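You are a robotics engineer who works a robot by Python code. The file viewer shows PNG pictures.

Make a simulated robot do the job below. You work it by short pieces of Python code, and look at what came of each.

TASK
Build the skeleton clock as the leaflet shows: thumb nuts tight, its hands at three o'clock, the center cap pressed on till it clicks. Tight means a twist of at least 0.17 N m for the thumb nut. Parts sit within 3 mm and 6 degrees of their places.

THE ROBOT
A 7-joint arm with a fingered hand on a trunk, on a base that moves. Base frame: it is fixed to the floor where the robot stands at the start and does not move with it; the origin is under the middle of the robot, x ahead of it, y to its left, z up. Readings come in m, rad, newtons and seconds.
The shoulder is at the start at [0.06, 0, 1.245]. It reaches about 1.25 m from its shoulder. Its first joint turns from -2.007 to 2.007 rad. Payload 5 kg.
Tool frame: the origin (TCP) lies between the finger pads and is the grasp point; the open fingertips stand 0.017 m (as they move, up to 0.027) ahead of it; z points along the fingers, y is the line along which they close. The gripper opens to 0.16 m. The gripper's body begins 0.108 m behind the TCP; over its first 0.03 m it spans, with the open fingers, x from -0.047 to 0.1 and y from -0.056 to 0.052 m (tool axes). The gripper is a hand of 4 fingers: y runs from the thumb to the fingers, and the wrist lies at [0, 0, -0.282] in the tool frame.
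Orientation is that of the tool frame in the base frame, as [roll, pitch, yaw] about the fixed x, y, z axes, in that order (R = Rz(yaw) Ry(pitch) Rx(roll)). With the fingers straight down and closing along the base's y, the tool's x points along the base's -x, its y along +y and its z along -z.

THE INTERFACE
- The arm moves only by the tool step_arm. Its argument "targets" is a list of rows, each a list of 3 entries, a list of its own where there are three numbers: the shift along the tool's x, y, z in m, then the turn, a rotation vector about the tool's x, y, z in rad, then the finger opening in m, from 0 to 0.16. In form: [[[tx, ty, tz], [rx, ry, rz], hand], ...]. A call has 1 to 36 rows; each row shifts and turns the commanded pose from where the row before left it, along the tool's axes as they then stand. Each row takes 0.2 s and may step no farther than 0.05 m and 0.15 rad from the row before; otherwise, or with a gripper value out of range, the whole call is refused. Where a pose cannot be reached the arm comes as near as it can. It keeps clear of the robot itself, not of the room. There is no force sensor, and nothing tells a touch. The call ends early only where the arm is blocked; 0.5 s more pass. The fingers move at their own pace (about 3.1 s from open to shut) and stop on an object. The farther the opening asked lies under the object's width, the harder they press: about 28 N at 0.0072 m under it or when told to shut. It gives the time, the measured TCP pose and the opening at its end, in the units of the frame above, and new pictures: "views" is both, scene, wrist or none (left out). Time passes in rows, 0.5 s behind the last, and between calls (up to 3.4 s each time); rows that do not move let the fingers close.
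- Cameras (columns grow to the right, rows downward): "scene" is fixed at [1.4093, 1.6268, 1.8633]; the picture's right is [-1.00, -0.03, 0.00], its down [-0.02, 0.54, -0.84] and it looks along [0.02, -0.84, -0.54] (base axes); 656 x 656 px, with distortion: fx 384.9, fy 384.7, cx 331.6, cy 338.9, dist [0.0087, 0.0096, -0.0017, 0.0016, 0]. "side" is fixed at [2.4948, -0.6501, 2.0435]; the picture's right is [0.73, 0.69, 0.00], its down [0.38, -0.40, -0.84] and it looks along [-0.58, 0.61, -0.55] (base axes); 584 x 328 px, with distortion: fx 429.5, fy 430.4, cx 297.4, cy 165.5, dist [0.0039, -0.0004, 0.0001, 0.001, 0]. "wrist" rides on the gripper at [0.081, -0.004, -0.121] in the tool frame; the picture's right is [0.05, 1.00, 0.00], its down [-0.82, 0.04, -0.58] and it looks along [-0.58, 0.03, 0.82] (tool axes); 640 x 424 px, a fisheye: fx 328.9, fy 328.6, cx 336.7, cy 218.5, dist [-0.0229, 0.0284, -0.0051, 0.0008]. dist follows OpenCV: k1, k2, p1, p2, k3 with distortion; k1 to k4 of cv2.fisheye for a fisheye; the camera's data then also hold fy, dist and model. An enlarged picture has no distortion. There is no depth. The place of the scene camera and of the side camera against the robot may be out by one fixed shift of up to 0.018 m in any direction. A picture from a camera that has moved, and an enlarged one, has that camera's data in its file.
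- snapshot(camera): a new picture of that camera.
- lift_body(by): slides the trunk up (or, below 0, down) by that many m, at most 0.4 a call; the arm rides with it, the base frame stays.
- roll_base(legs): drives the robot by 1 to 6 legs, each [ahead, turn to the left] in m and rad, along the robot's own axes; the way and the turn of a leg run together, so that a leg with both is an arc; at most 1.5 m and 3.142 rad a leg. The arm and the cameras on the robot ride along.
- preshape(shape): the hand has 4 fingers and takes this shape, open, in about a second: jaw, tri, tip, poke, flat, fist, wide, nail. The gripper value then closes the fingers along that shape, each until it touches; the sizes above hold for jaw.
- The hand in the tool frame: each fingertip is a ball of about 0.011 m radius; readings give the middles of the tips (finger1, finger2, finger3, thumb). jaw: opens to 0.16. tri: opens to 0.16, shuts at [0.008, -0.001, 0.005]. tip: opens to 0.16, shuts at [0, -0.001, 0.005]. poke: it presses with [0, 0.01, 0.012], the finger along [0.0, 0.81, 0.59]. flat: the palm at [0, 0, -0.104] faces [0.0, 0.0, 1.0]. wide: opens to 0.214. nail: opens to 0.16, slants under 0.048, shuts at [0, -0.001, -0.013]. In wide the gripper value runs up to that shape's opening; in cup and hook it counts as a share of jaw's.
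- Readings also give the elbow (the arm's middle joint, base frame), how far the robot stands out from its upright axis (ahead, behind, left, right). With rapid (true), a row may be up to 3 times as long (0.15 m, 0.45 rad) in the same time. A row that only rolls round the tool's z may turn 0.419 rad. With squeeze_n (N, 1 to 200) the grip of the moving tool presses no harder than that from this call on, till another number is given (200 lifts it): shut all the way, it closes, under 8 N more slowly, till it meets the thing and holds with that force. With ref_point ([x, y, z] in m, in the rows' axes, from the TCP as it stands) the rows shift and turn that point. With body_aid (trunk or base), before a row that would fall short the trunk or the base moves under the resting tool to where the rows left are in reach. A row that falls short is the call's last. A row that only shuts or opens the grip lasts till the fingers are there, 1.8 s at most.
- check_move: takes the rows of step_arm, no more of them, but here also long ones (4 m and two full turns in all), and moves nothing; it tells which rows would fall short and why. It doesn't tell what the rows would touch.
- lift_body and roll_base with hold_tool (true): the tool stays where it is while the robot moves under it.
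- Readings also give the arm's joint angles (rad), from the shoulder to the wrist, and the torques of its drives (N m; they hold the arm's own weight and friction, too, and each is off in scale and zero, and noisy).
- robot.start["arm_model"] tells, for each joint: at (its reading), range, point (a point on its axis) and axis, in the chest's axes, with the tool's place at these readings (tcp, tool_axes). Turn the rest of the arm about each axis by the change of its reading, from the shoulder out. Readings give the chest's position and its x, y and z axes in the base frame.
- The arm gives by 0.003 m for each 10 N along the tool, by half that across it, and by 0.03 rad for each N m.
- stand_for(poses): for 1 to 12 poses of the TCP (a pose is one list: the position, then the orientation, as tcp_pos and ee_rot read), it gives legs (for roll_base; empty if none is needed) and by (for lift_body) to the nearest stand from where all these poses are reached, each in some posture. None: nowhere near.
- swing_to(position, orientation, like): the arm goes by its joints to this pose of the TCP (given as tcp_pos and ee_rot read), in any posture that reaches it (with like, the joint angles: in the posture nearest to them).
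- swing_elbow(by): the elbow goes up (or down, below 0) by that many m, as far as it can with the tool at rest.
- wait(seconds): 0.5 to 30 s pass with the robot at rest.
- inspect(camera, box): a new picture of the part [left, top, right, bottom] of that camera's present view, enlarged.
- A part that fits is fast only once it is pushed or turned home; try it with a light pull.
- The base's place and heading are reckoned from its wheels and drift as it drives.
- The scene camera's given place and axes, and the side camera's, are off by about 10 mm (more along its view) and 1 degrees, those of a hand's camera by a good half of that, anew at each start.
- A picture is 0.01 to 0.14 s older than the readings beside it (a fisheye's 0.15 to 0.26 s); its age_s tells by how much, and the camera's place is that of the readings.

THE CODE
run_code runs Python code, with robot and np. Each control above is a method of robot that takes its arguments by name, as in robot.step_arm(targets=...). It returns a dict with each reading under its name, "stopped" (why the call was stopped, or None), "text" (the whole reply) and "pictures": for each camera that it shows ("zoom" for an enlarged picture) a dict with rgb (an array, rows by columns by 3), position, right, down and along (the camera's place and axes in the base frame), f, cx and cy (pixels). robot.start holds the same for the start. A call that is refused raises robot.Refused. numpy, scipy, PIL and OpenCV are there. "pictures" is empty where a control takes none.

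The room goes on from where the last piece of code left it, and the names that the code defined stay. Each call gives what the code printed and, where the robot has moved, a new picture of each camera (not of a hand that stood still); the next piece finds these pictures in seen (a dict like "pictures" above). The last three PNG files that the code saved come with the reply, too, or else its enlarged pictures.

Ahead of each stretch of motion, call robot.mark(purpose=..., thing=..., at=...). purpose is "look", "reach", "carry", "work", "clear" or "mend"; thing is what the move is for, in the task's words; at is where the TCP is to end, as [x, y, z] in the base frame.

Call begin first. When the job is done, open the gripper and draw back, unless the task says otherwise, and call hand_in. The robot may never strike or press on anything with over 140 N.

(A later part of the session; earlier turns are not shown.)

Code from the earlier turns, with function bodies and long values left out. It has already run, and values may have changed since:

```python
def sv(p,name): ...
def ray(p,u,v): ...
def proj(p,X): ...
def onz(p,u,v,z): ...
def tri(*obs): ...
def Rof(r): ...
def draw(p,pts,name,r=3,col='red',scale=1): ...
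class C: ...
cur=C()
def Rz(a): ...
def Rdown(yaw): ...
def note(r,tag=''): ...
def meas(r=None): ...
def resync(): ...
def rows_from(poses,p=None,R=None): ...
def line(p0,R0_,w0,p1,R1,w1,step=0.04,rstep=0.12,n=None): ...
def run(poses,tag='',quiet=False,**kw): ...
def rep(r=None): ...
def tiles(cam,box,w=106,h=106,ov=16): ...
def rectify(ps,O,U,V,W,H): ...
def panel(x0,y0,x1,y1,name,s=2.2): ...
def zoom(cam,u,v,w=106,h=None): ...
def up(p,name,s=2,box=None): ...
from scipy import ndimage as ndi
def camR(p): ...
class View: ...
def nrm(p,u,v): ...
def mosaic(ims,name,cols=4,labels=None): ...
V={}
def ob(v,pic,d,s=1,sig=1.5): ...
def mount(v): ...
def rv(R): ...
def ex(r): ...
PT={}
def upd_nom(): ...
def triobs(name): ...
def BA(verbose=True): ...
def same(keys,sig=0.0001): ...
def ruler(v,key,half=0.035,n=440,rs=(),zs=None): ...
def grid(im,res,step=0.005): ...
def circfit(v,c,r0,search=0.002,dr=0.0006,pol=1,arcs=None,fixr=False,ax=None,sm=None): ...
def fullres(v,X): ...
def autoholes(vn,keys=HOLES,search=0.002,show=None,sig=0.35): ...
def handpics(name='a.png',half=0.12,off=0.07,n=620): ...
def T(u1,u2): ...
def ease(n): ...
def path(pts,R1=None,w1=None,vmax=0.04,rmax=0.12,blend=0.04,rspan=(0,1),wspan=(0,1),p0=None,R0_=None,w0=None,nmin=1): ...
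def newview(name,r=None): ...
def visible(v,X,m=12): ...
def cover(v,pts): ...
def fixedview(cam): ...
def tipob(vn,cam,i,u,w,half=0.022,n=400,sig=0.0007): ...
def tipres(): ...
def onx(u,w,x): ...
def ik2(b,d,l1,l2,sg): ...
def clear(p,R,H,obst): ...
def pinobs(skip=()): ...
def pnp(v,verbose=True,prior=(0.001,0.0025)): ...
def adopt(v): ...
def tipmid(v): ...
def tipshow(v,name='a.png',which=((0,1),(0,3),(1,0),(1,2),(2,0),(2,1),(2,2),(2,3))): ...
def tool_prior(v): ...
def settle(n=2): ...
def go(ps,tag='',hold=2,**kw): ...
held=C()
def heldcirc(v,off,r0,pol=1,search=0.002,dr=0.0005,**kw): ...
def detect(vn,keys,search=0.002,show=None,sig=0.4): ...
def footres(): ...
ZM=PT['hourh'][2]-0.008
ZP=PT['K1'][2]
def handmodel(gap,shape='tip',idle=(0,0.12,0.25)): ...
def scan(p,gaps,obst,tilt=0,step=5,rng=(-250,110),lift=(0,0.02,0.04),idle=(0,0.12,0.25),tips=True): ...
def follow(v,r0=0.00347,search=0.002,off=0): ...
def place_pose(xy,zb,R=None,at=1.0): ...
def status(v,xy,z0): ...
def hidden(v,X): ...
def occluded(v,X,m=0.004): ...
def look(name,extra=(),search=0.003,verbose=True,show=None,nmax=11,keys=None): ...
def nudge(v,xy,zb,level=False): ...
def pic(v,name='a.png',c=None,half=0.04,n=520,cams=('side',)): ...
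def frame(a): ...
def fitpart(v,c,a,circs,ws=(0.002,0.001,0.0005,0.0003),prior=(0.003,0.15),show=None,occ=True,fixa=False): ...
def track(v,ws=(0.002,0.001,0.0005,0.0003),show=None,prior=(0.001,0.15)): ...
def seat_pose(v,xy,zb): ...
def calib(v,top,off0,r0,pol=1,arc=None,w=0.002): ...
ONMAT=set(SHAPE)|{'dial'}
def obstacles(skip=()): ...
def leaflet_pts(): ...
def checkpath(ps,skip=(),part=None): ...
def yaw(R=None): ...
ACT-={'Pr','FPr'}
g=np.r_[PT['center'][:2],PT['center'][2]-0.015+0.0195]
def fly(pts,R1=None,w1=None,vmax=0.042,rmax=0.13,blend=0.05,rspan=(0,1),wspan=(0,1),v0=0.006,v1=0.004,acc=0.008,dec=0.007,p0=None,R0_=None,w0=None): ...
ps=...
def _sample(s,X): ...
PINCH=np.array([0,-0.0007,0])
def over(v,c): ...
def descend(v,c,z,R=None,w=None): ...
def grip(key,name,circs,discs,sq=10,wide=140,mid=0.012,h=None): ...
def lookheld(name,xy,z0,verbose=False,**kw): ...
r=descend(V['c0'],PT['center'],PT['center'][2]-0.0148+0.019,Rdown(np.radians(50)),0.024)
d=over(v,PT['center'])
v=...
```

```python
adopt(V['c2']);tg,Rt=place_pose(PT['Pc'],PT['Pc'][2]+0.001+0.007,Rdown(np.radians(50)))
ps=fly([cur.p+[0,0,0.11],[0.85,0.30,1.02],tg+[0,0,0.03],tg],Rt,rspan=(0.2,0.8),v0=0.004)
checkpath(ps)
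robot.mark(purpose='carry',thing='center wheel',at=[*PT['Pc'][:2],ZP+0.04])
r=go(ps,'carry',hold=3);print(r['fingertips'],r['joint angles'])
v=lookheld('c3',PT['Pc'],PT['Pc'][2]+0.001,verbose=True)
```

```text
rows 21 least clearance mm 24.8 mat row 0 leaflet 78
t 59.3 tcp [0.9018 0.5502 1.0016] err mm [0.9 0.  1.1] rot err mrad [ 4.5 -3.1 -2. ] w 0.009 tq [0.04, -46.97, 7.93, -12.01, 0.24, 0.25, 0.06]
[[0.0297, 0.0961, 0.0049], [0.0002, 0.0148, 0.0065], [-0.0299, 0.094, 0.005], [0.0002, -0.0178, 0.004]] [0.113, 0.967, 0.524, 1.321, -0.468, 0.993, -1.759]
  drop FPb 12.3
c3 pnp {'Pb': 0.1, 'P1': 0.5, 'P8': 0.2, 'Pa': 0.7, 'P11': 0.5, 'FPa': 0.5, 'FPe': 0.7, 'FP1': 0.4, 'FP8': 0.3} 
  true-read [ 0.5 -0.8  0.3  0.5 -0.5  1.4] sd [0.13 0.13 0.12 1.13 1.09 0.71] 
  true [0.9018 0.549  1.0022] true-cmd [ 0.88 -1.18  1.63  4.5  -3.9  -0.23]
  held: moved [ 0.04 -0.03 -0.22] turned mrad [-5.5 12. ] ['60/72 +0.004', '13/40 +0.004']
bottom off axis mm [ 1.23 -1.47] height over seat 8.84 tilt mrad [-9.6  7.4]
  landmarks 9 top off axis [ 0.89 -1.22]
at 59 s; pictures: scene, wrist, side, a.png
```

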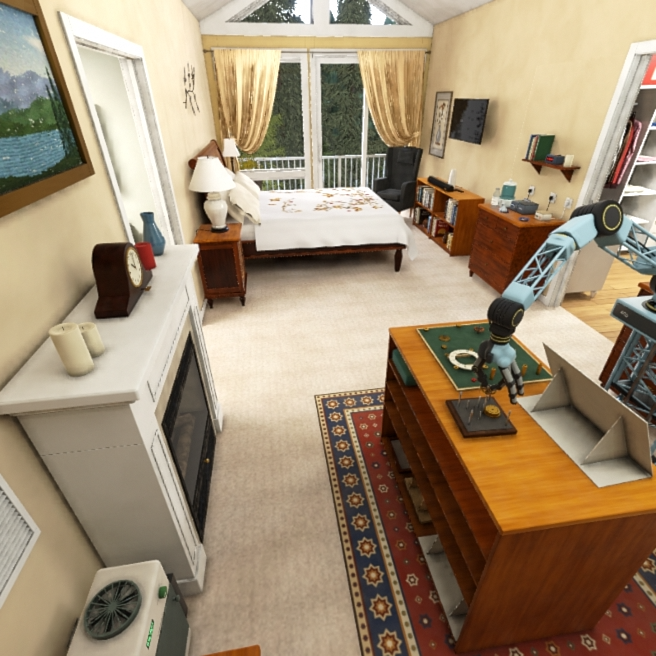

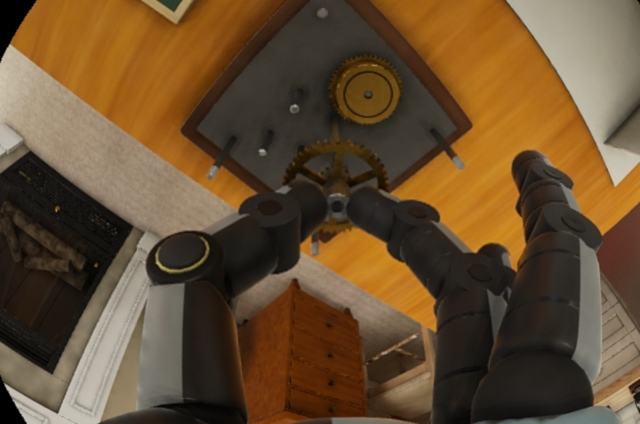

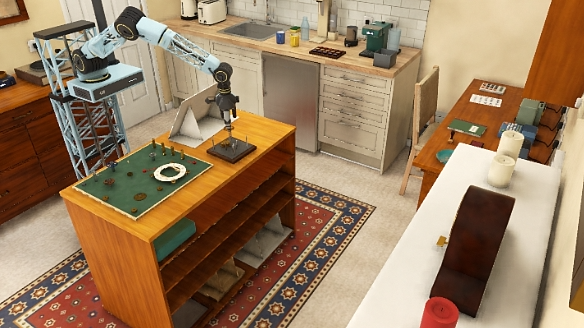

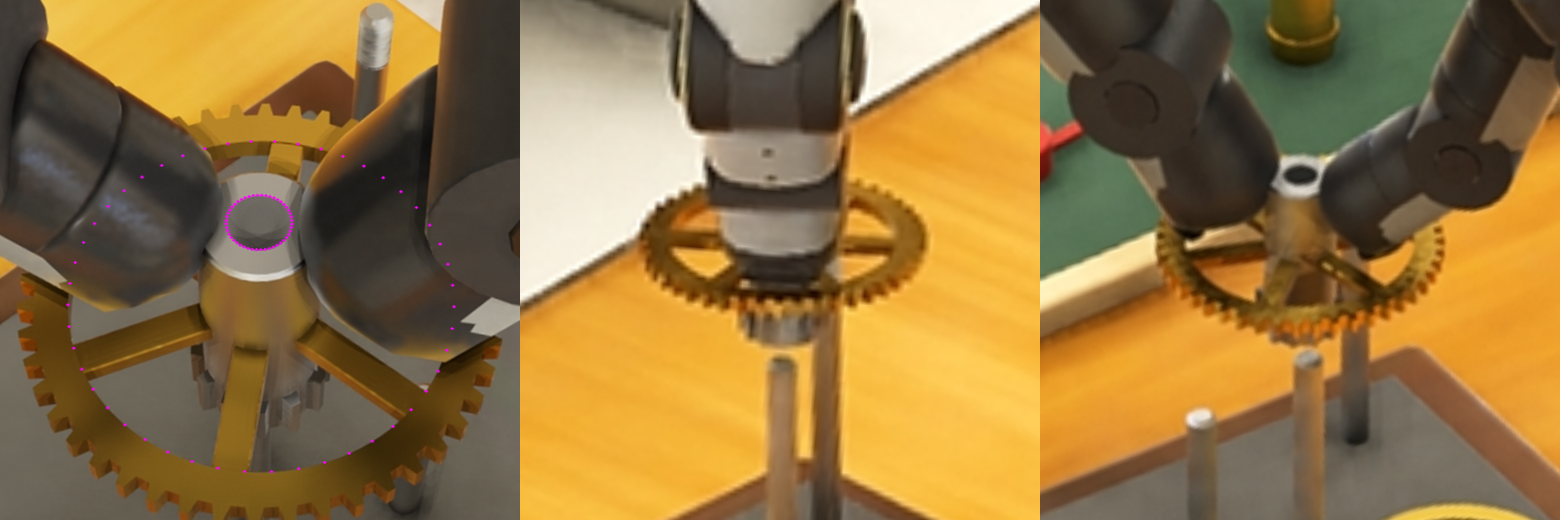

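```python
held.circs=[(0,0.00348,0,None),(0.0148,0.02194,0,None)]
v=V['c3'];track(v,ws=(0.001,0.0005,0.0003));status(v,PT['Pc'],PT['Pc'][2]+0.001)
def approach(v,xy,zb,level=True):
    adopt(v);tg,Rt=place_pose(xy,zb)
    if not level: Rt=cur.R;tg=np.r_[xy[:2],zb]-Rt@(held.c-held.a*held.h)
    return go(path([tg],Rt,vmax=0.003,nmin=2),'align',hold=3)
r=approach(v,PT['Pc'],PT['Pc'][2]+0.001+0.0022)
v=lookheld('c4',PT['Pc'],PT['Pc'][2]+0.001,ws=(0.001,0.0005,0.0003))
```

```text
held: moved [ 0.05 -0.   -0.07] turned mrad [0.  0.3] ['61/72 +0.004', '32/40 +0.004']
bottom off axis mm [ 1.21 -1.52] height over seat 8.9 tilt mrad [-9.8  7.5]
t 61.0 tcp [0.9015 0.5511 0.9932] err mm [ 0.5  0.9 -2.3] rot err mrad [1.1 6.  1.3] w 0.009 tq [-0.17, -46.18, 7.65, -12.35, 0.11, 0.32, 0.12]
  held: moved [-0.02 -0.01  0.04] turned mrad [ 0.6 -1.4] ['61/72 +0.004', '33/40 +0.005']
bottom off axis mm [-0.39 -1.41] height over seat 1.3 tilt mrad [ 6.2 -2.2]
  landmarks 8 top off axis [-0.17 -1.49]
at 61 s; pictures: scene, wrist, side, a.png
```

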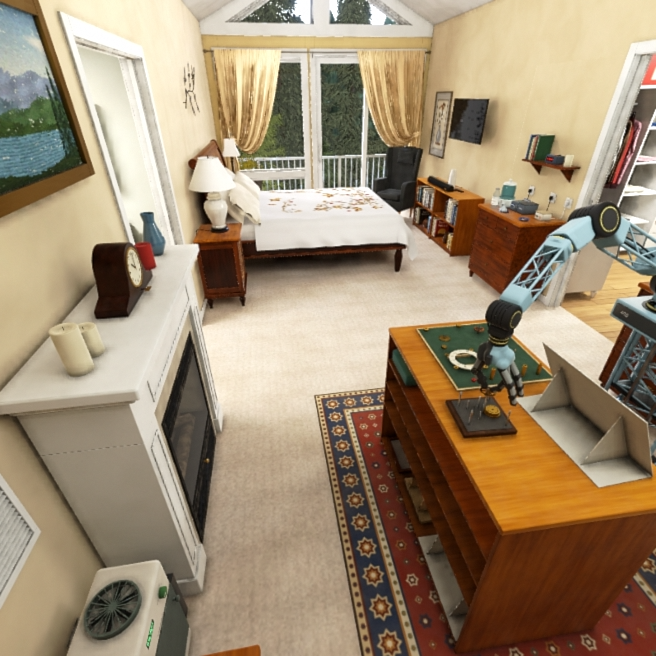

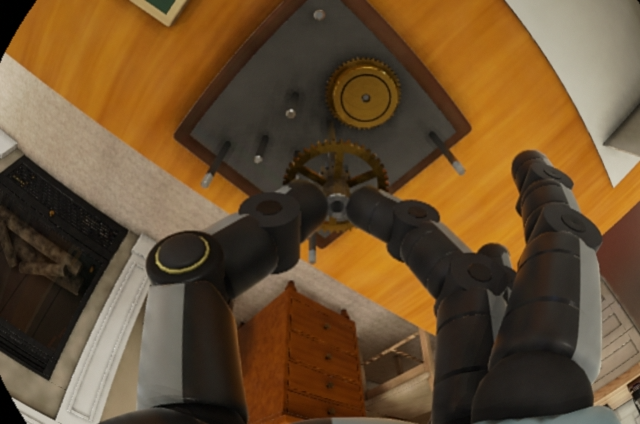

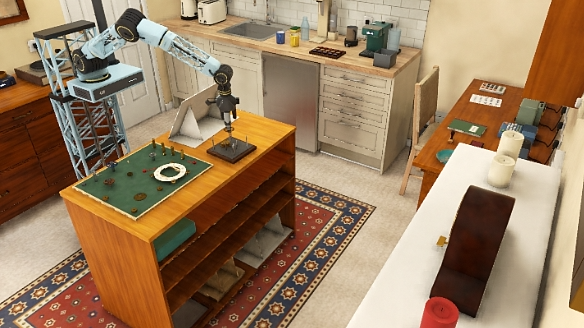

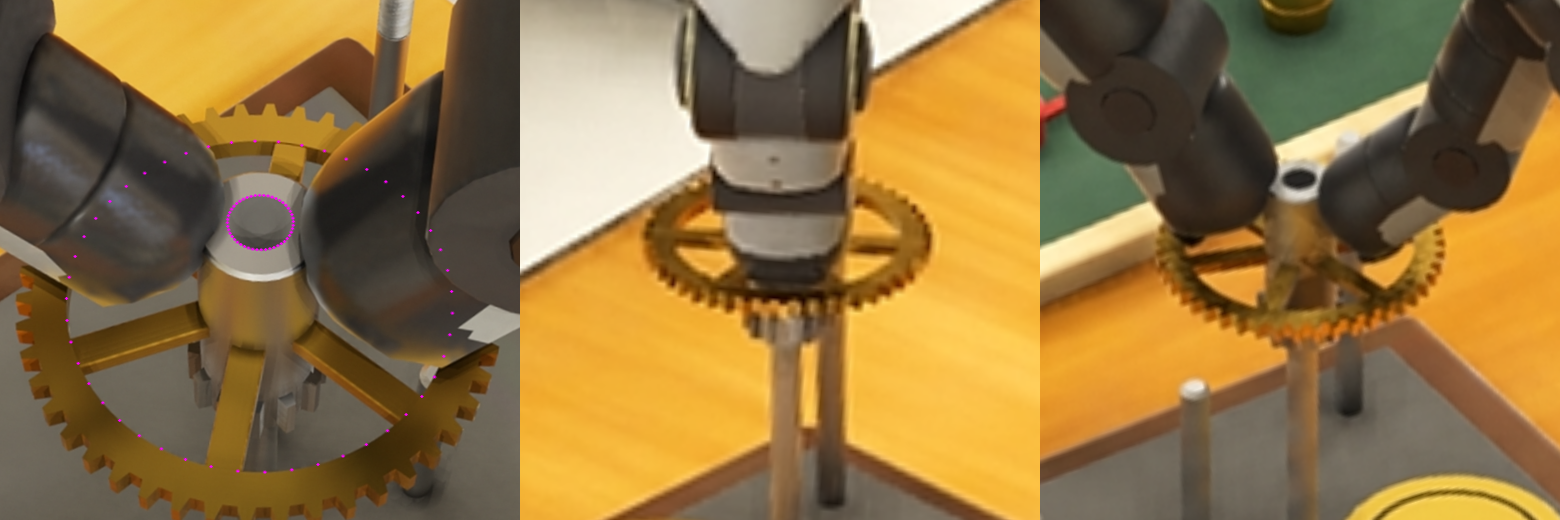

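```python
pnp(V['c4'])
r=note(robot.wait(seconds=0.6),'wait');rep(r)
v=lookheld('c5',PT['Pc'],PT['Pc'][2]+0.001,ws=(0.001,0.0005,0.0003),verbose=True)
keep=dict(v.obs);detect('c5',[k for k in sorted(ACT) if fullres(v,PT[k]) and k[0] in 'FP'],search=0.0012,show='b.png');v.obs=keep
```

```text
c4 pnp {'Pb': 0.4, 'P1': 0.7, 'P8': 0.1, 'Pa': 0.8, 'P11': 0.5, 'FPa': 0.0, 'FP1': 0.4, 'FP8': 0.3} 
  true-read [ 0.1 -1.7  1.4 -0.   0.1  0. ] sd [0.13 0.12 0.12 1.18 1.12 0.72] 
  true [0.9008 0.5487 0.9946] true-cmd [-0.17 -1.5  -0.86  0.84  5.45 -0.05]
t 61.6 tcp [0.9016 0.5507 0.9932] err mm [ 0.6  0.5 -2.3] rot err mrad [ 1.1  6.  -1.7] w 0.009 tq [-0.16, -46.64, 7.91, -11.89, 0.23, 0.26, 0.07]
c5 pnp {'Pb': 0.1, 'P1': 0.6, 'P8': 0.2, 'Pa': 0.6, 'P11': 0.7, 'FPa': 0.2, 'FP1': 0.5, 'FP8': 0.5} 
  true-read [ 0.5 -0.5  1.2 -0.2  0.1  1.6] sd [0.13 0.12 0.11 1.18 1.12 0.72] 
  true [0.9013 0.5495 0.9944] true-cmd [ 0.33 -0.68 -1.1   0.57  5.36 -0.12]
  held: moved [ 0.   -0.   -0.01] turned mrad [-0.2 -0. ] ['61/72 +0.004', '33/40 +0.005']
bottom off axis mm [ 0.11 -0.62] height over seat 1.08 tilt mrad [ 6.2 -1.8]
  landmarks 8 top off axis [ 0.33 -0.68]
at 62 s; pictures: scene, wrist, side, a.png, b.png
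```

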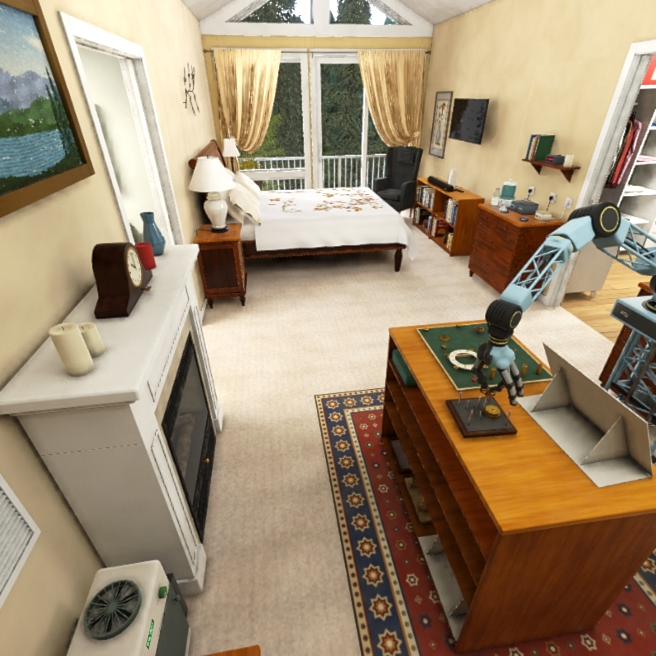

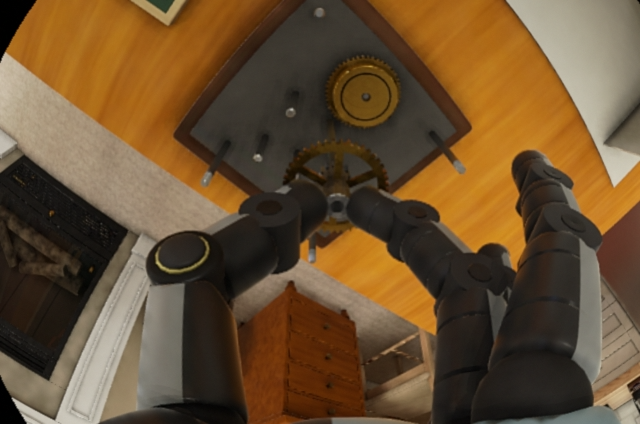

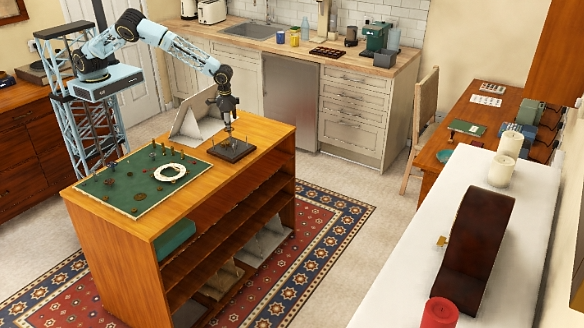

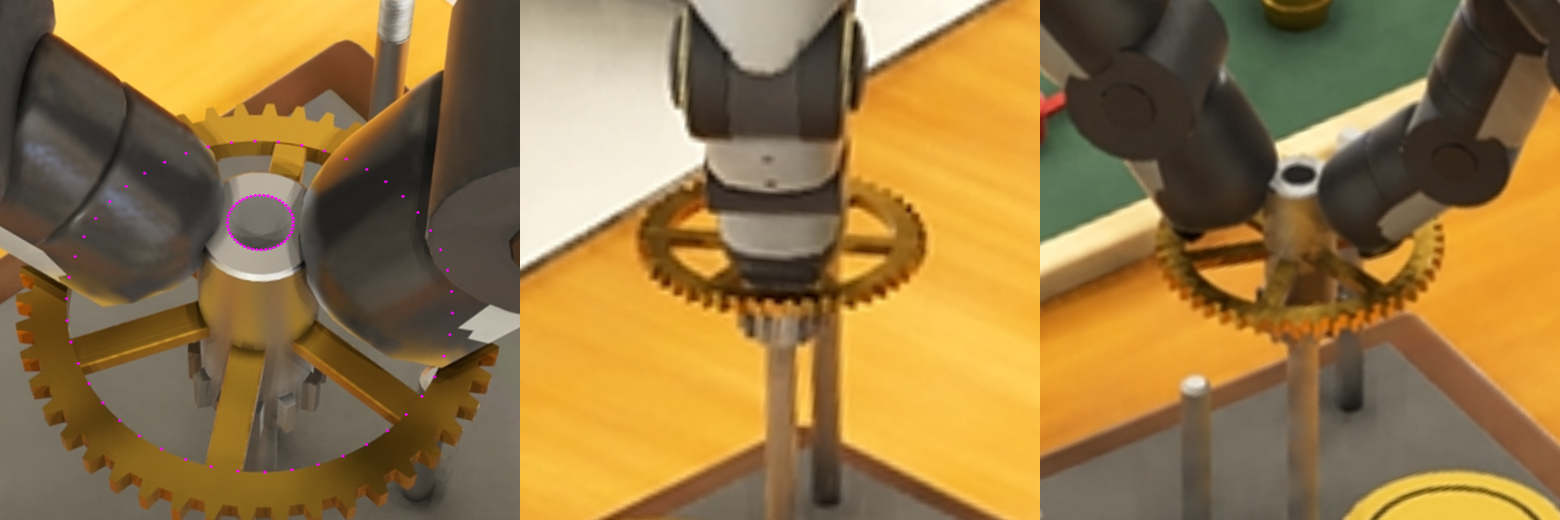

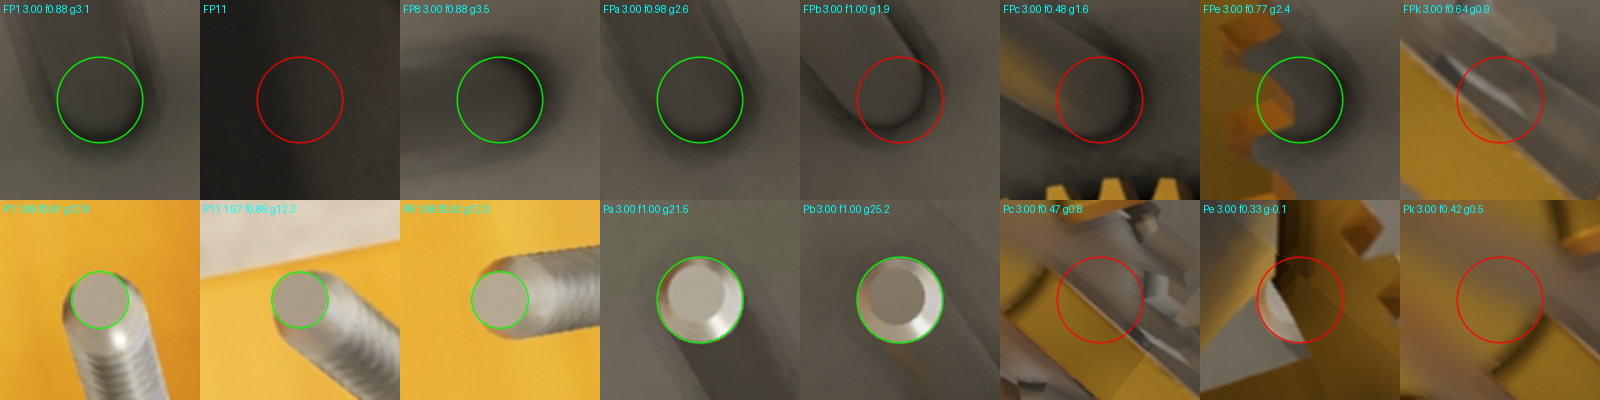

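```python
for i in range(2):
    r=note(robot.wait(seconds=1.0),'wait');rep(r)
    v=lookheld('c6',PT['Pc'],PT['Pc'][2]+0.001,ws=(0.001,0.0005,0.0003))
```

```text
t 62.6 tcp [0.9016 0.5507 0.9932] err mm [ 0.6  0.5 -2.3] rot err mrad [ 1.1  6.  -1.7] w 0.009 tq [-0.34, -46.69, 7.86, -12.27, 0.23, 0.25, 0.07]
  drop FPb 12.0
  held: moved [0. 0. 0.] turned mrad [0.1 0.2] ['62/72 +0.005', '33/40 +0.006']
bottom off axis mm [ 0.14 -0.74] height over seat 1.1 tilt mrad [ 6.1 -1.9]
  landmarks 8 top off axis [ 0.35 -0.81]
t 63.6 tcp [0.9016 0.5507 0.9932] err mm [ 0.6  0.5 -2.3] rot err mrad [ 1.1  6.  -1.7] w 0.009 tq [-0.17, -46.63, 8.09, -12.15, 0.24, 0.28, 0.06]
  drop FPb 11.8
  held: moved [ 0.01 -0.   -0.01] turned mrad [0.1 0.4] ['62/72 +0.005', '33/40 +0.003']
bottom off axis mm [ 0.15 -0.77] height over seat 1.11 tilt mrad [ 5.7 -1.8]
  landmarks 8 top off axis [ 0.35 -0.83]
at 64 s; pictures: scene, wrist, side, a.png
```

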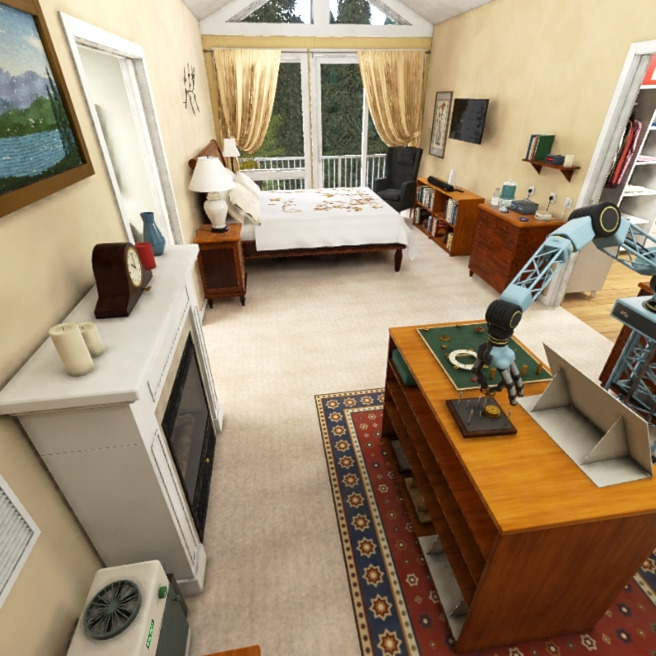

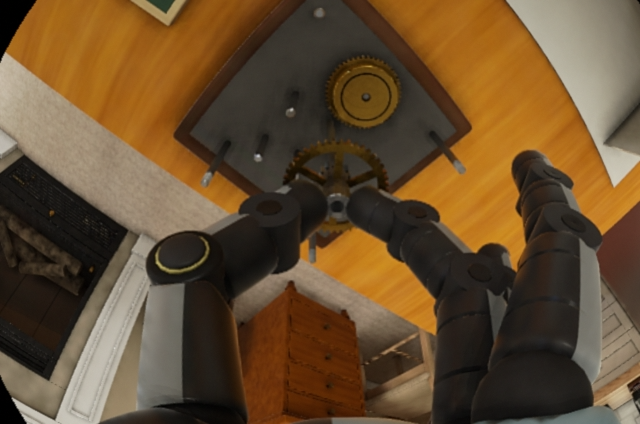

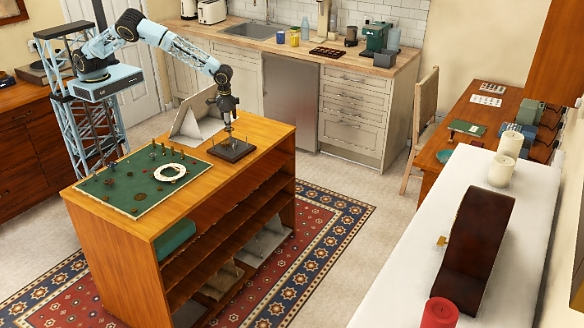

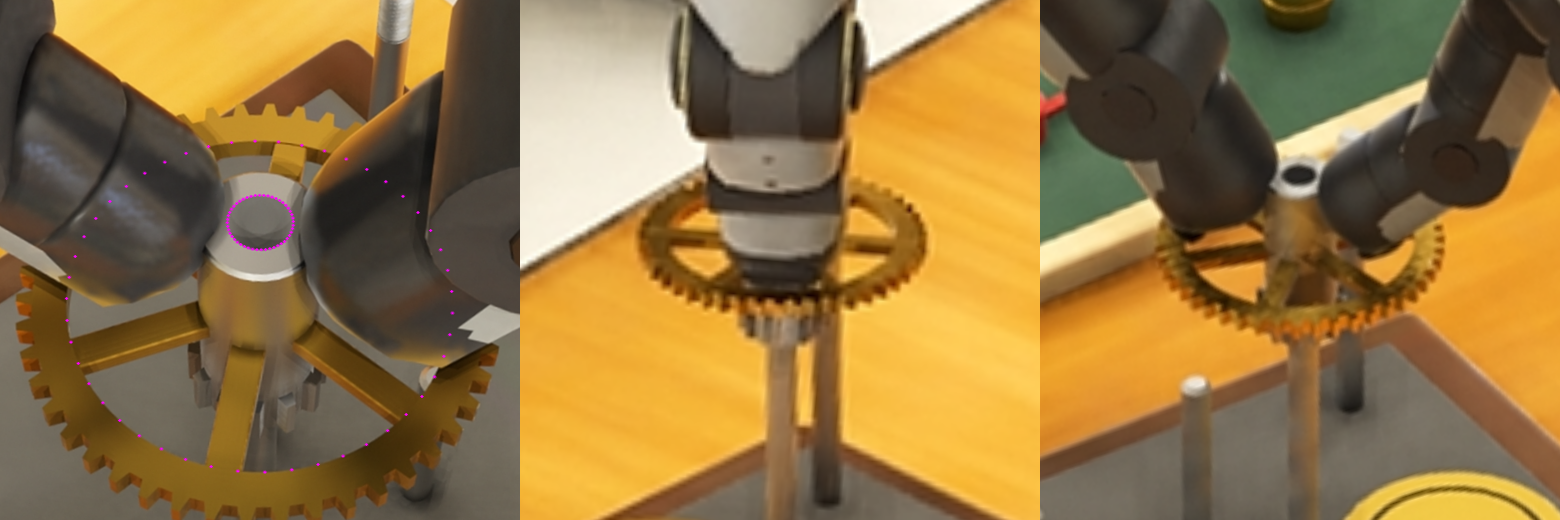

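```python
def go(ps,tag='',hold=2,rest=0,**kw):
    r=run(ps+[ps[-1]]*hold,tag,quiet=bool(rest),**kw)
    if rest and not r['stopped']: r=note(robot.wait(seconds=rest),'wait');rep(r)
    return r
def feed(v,xy,zb,bias=(0,0),vmax=0.003,twist=0):
    """aim the bottom at the axis and lower to zb"""
    adopt(v);b=cur.p+cur.R@(held.c-held.a*held.h);tg=np.r_[xy[:2]+np.array(bias),zb]-cur.R@(held.c-held.a*held.h)
    m=tg.copy();m[2]=cur.p[2]-0.0005
    return go([(m,cur.R,cur.w)]+path([tg],twist or None,p0=m,vmax=vmax),'feed',hold=0,rest=1.0)
ZC=PT['Pc'][2]+0.001
r=feed(V['c6'],PT['Pc'],ZC-0.008,bias=(-0.0001,-0.0003))
v=lookheld('c7',PT['Pc'],ZC)
```

```text
t 65.6 tcp [0.9018 0.5509 0.9852] err mm [ 0.7  1.  -0.1] rot err mrad [-0.4 -0.2  0.3] w 0.009 tq [-0.41, -47.0, 8.04, -12.21, 0.25, 0.21, 0.11]
  drop FPb 11.4
  held: moved [ 0.01  0.01 -0.01] turned mrad [-9.9 -1.7] ['62/72 +0.006', '32/40 +0.005']
bottom off axis mm [ 0.01 -0.34] height over seat -6.91 tilt mrad [13.7  4.9]
  landmarks 8 top off axis [ 0.49 -0.17]
at 66 s; pictures: scene, wrist, side, a.png
```

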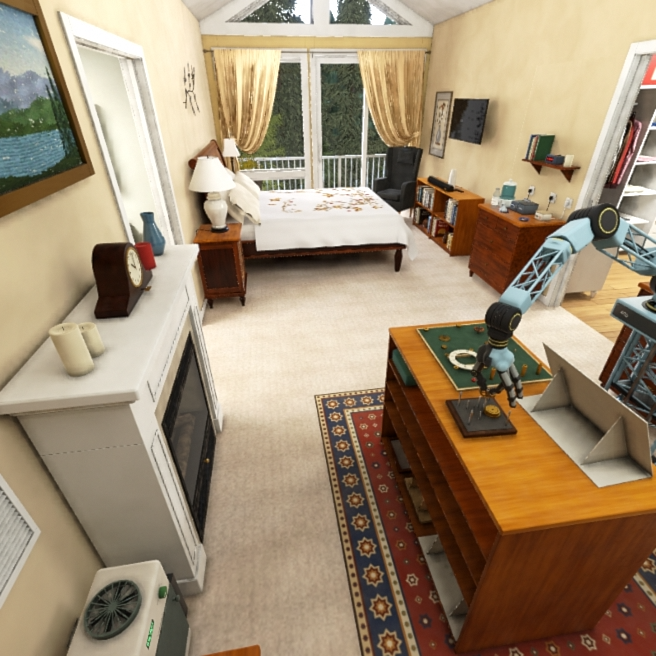

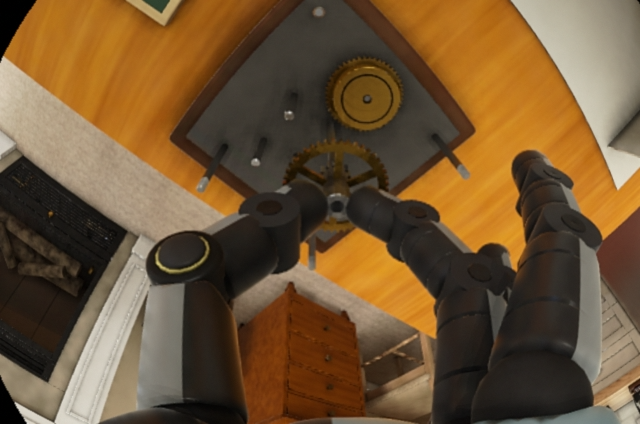

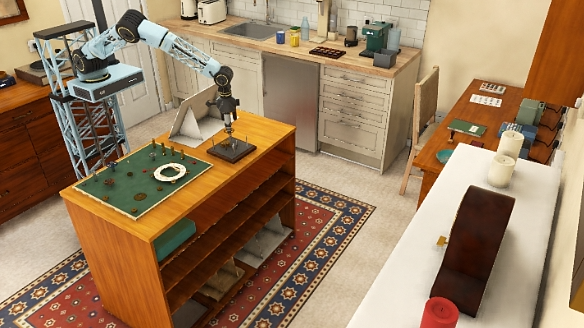

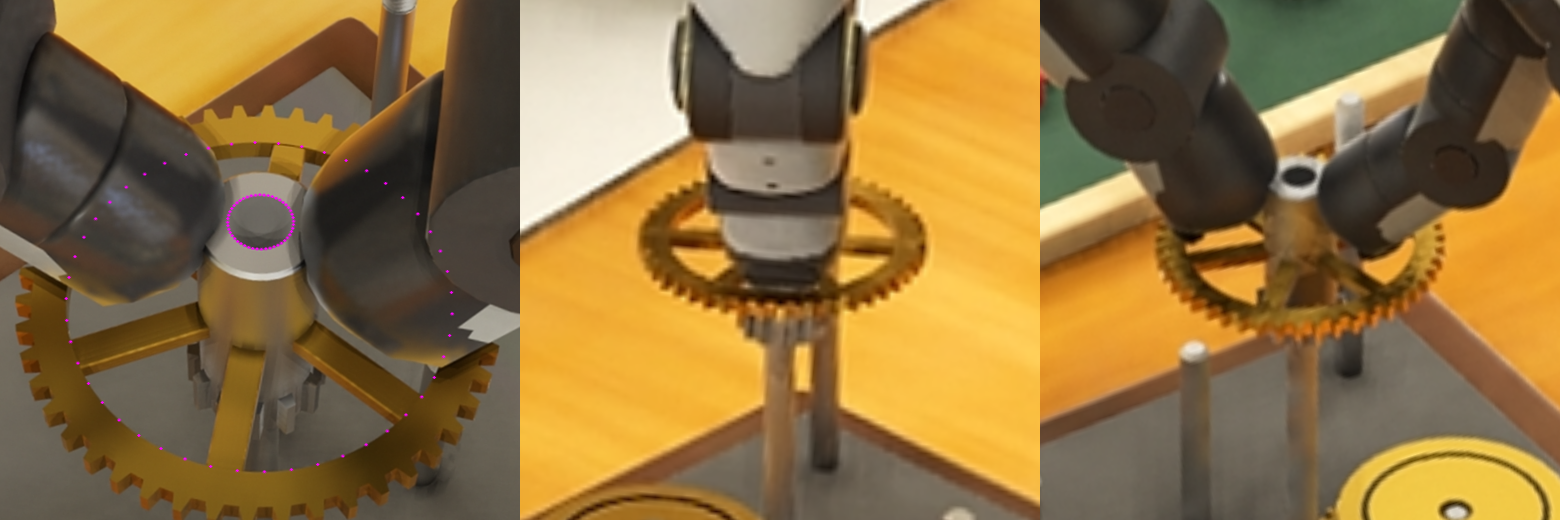

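```python
def slide(v,xy,zb,bias=(0,0),vmax=0.004,twist=0,rest=0.8):
    """aim the pinched top at the axis and lower until the bottom is at zb"""
    adopt(v);tg=np.r_[xy[:2]+np.array(bias),zb+held.h]-cur.R@held.c;m=tg.copy();m[2]=max(tg[2],cur.p[2]-0.004)
    return go(path([m,tg] if m[2]>tg[2]+1e-4 else [tg],twist or None,vmax=vmax,blend=0.002),'slide',hold=0,rest=rest)
r=slide(V['c7'],PT['Pc'],ZC-0.030,bias=(-0.0003,-0.0005))
v=lookheld('c8',PT['Pc'],ZP+0.001)
```

```text
t 68.5 tcp [0.9004 0.5503 0.9627] err mm [-0.3  0.6 -0.6] rot err mrad [-0.2 -0.6  0.2] w 0.0099 tq [-0.79, -47.15, 8.39, -11.73, 0.41, 0.22, 0.08]
  drop FPb 10.4
  held: moved [-0.06 -0.31 -0.03] turned mrad [  4.1 -17.2] ['62/72 +0.003', '36/40 +0.004']
bottom off axis mm [-0.39  0.03] height over seat 56.33 tilt mrad [23.7 -9.4]
  landmarks 8 top off axis [ 0.44 -0.29]
at 69 s; pictures: scene, wrist, side, a.png
```

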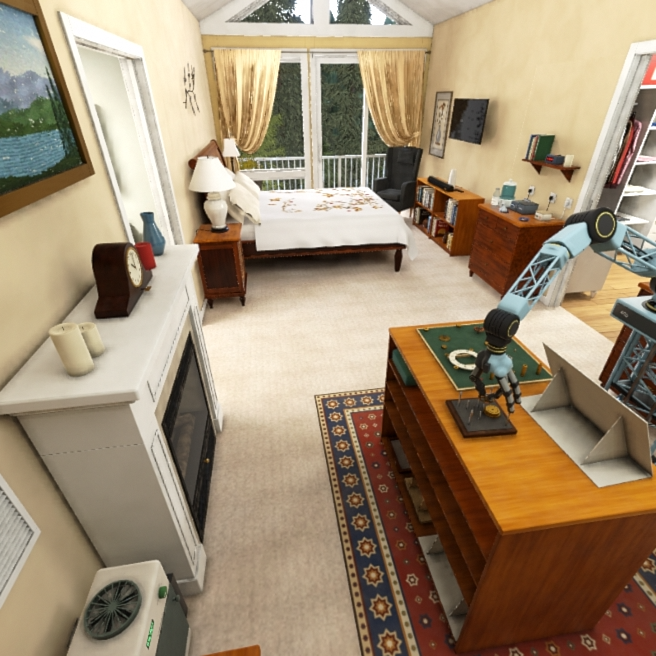

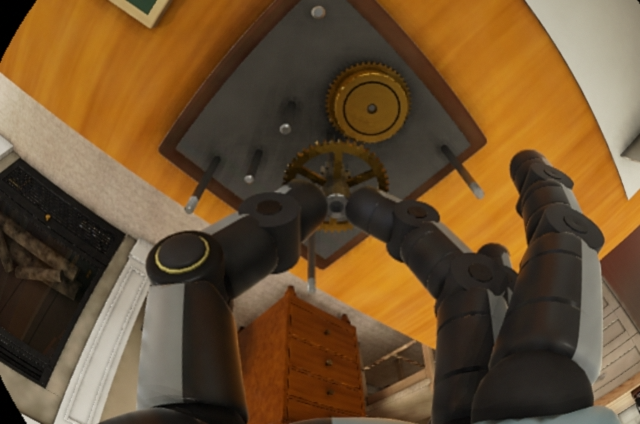

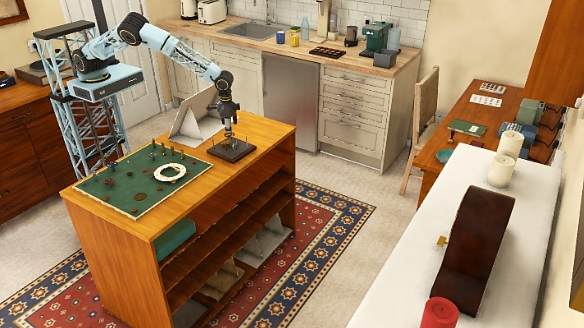

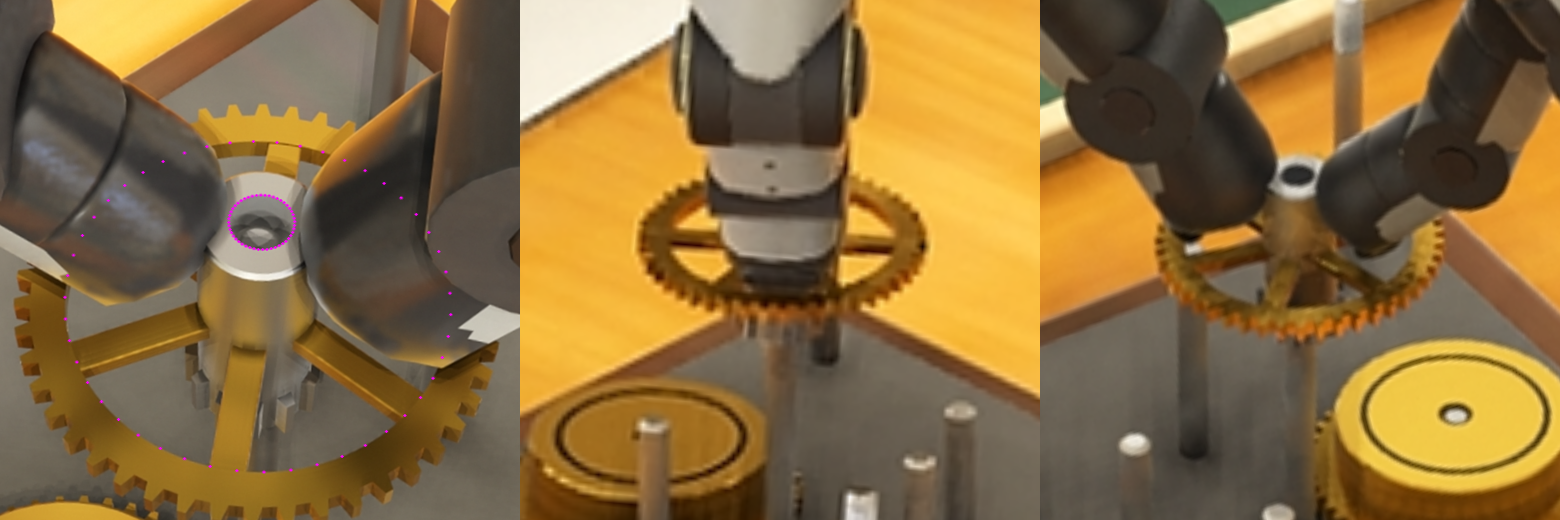

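```python
v=V['c8'];pf=np.r_[PT['Pc'][:2],ZP+0.001+held.h]-v.tR@held.c
for g_ in (0.009,0.024): print(clear(pf,v.tR,handmodel(g_)[0],obstacles(['Pc','plate','Pr'])))
print(yaw(v.tR))
r=slide(v,PT['Pc'],ZP+0.001+0.030,bias=(-0.0003,0.0001))
v=lookheld('c9',PT['Pc'],ZP+0.001)
```

```text
(np.float64(0.006643448104808509), 'barrel')
(np.float64(0.006640884786603629), 'barrel')
49.97693872511544
t 71.6 tcp [0.9    0.5509 0.9351] err mm [-0.4  0.4 -1. ] rot err mrad [-0.2 -0.1  0.3] w 0.0099 tq [-0.61, -46.86, 8.35, -10.88, 0.46, 0.38, 0.1]
  drop FPb 9.0
  held: moved [ 0.12 -0.11  0.1 ] turned mrad [ 8.3 14.3] ['47/72 +0.005', '31/40 +0.005']
bottom off axis mm [-0.79 -0.44] height over seat 29.56 tilt mrad [ 6.9 -6.3]
  landmarks 8 top off axis [-0.55 -0.66]
at 72 s; pictures: scene, wrist, side, a.png
```

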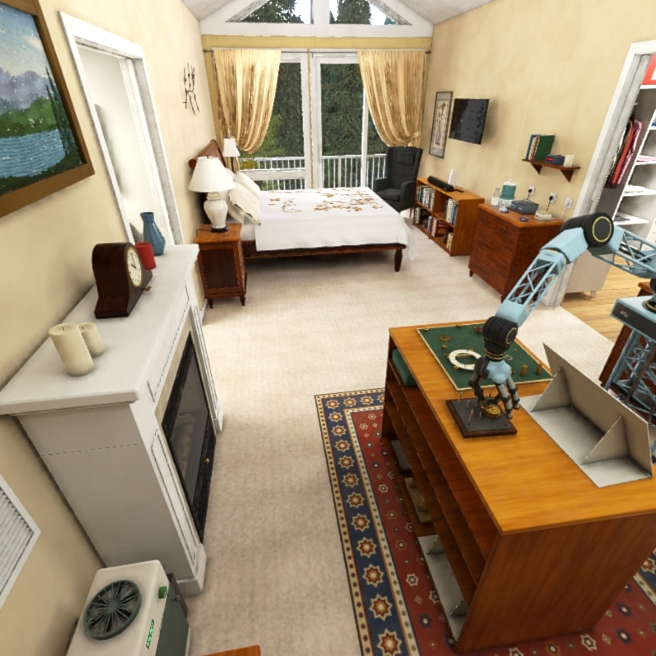

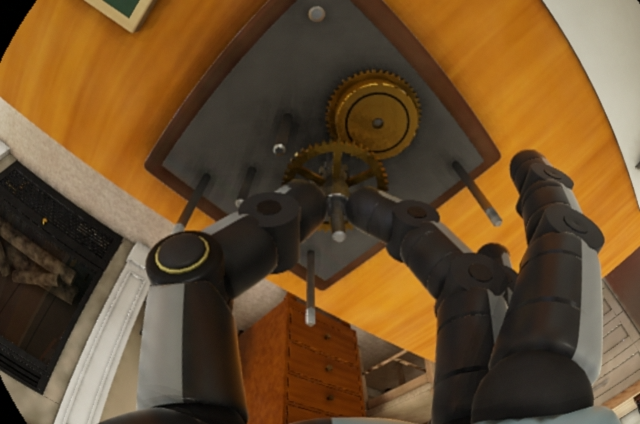

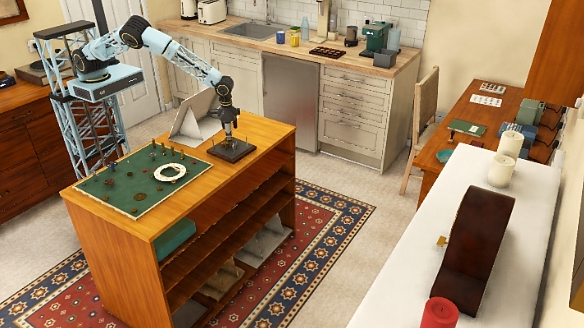

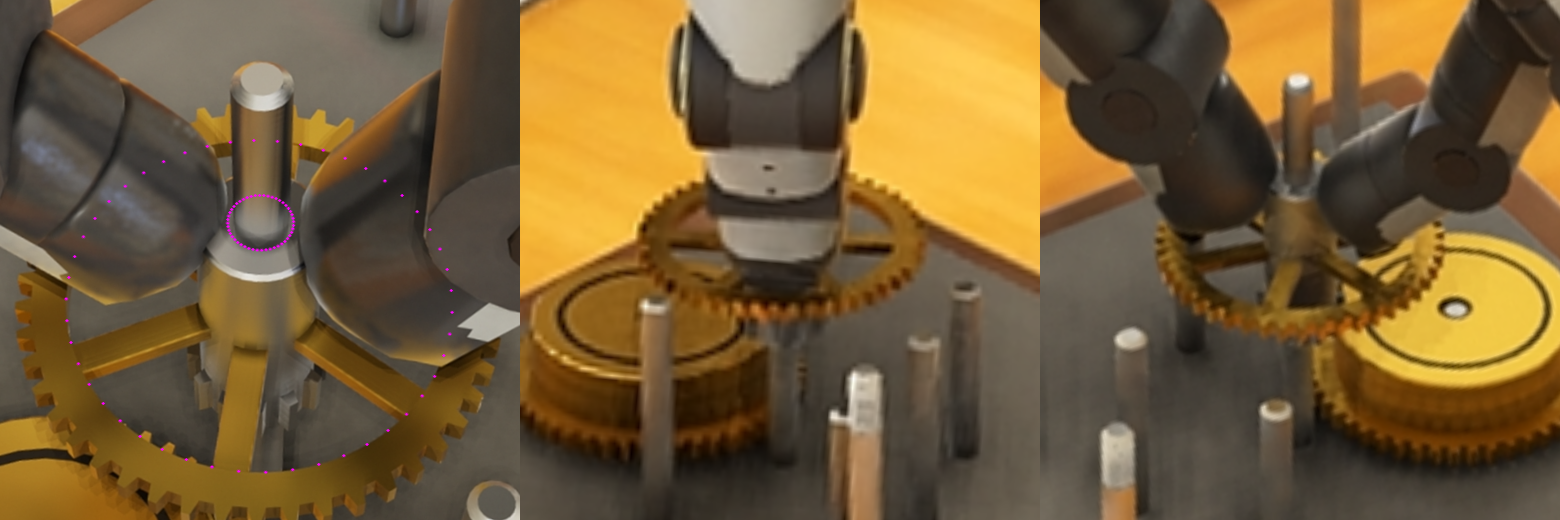

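```python
r=slide(V['c9'],PT['Pc'],ZP+0.001+0.0055,bias=(0.0,-0.0001))
v=lookheld('c10',PT['Pc'],ZP+0.001)
v.shoot(PT['FPc']+[-0.008,0,0.005]);up(v.virt(PT['FPc']+[-0.008,-0.001,0.005],0.02,800),'b.png',1)
```

```text
t 74.6 tcp [0.9015 0.5496 0.9105] err mm [ 0.8 -0.8 -1.2] rot err mrad [0.1 0.4 0.2] w 0.0085 tq [-0.55, -47.91, 8.15, -11.2, 0.29, 0.29, 0.1]
  drop FPb 7.1
  drop FPa 6.2
  held: moved [-0.12  0.13  0.65] turned mrad [-2.   2.8] ['43/72 +0.008', '27/41 -0.001']
bottom off axis mm [-0.33  0.16] height over seat 4.97 tilt mrad [ 6.2 -4. ]
  landmarks 5 top off axis [-0.11  0.03]
at 75 s; pictures: scene, wrist, side, a.png, b.png
```

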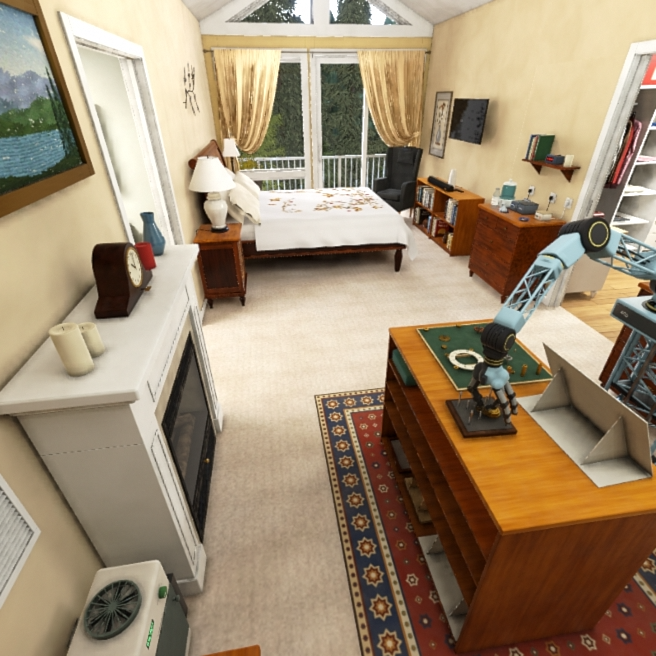

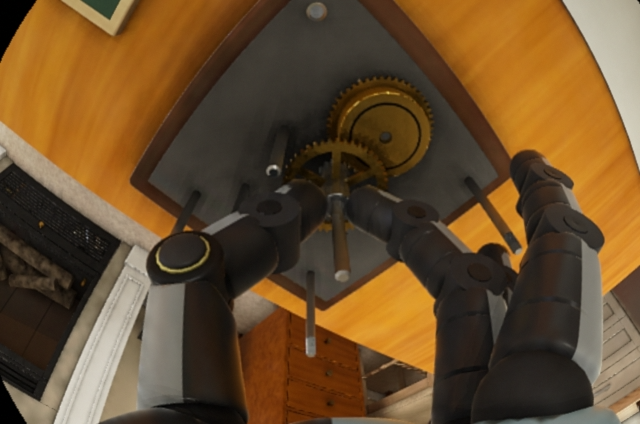

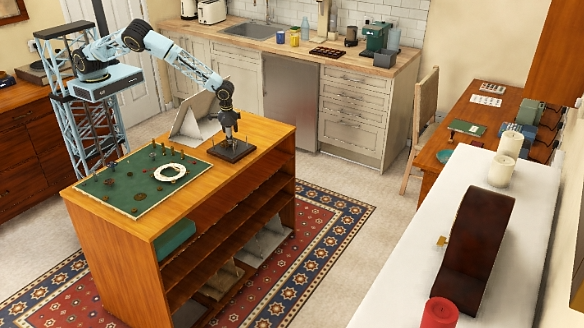

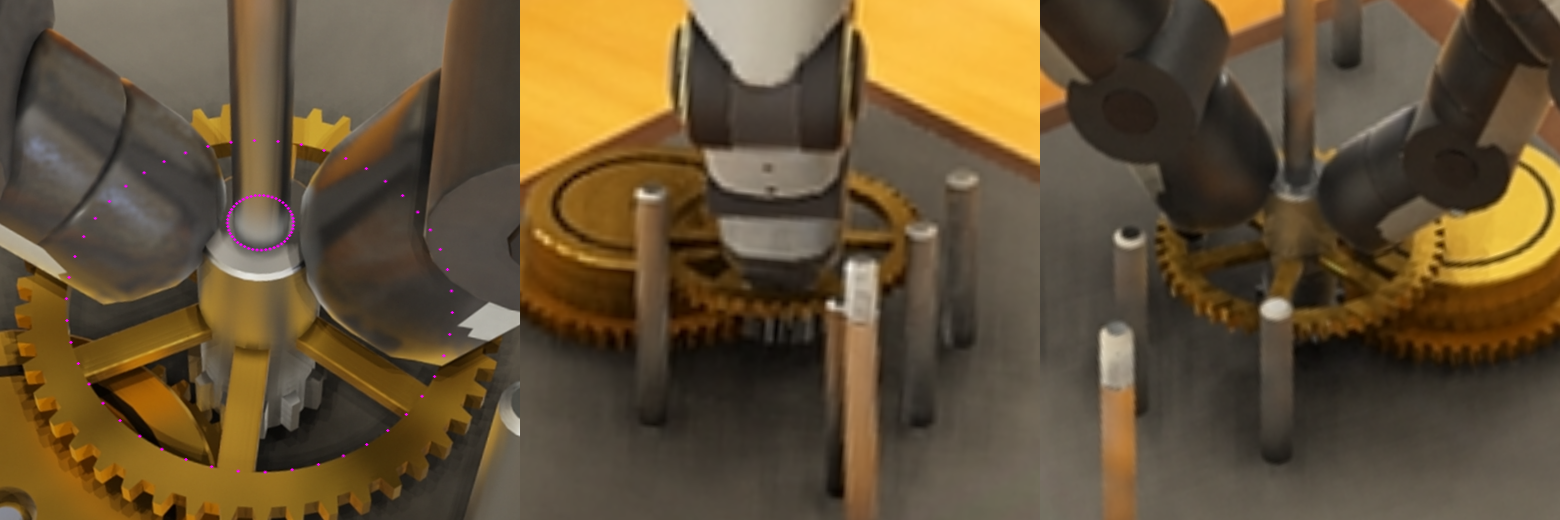

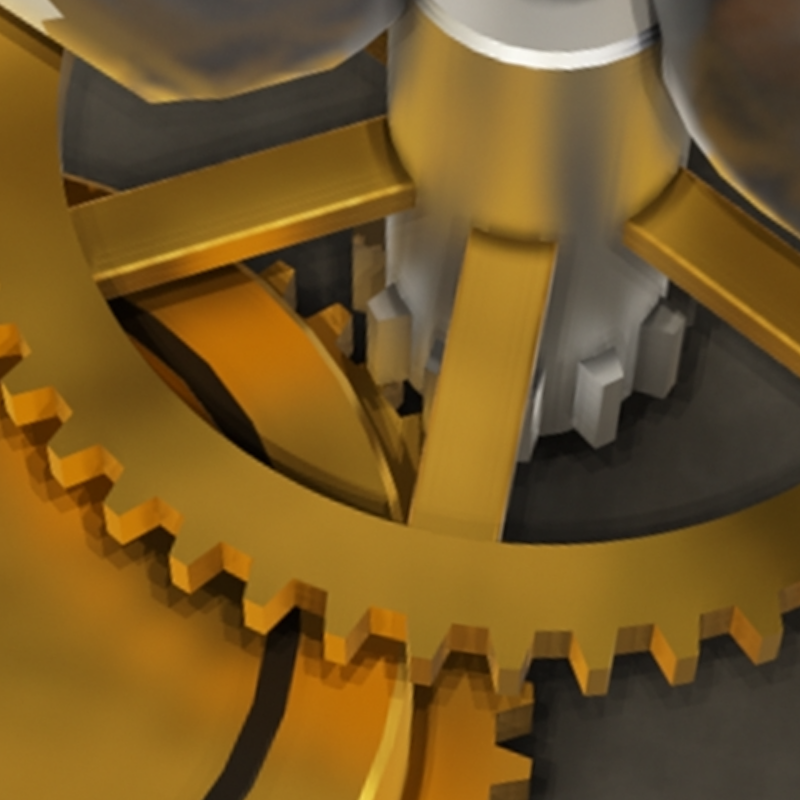

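```python
ACT.discard('FPb');ACT.discard('FPc')
r=slide(V['c10'],PT['Pc'],ZP+0.001+0.0002,bias=(0.0002,0.0),vmax=0.002)
v=lookheld('c11',PT['Pc'],ZP+0.001)
v.shoot(PT['FPc']+[-0.008,0,0.005]);up(v.virt(PT['FPc']+[-0.008,-0.001,0.005],0.02,700),'b.png',1)
```

```text
t 76.2 tcp [0.9006 0.5509 0.9076] err mm [-0.4  0.6  0.6] rot err mrad [-1.   0.3 -0.1] w 0.0081 tq [-0.11, -46.42, 7.09, -10.37, 0.23, 0.29, 0.09]
  held: moved [-0.01  0.   -0.28] turned mrad [ 1.9 -8.2] ['34/72 -0.001', '28/41 +0.004']
bottom off axis mm [-0.11  0.19] height over seat 0.6 tilt mrad [ 11.2 -10.3]
  landmarks 5 top off axis [ 0.28 -0.17]
at 76 s; pictures: scene, wrist, side, a.png, b.png
```

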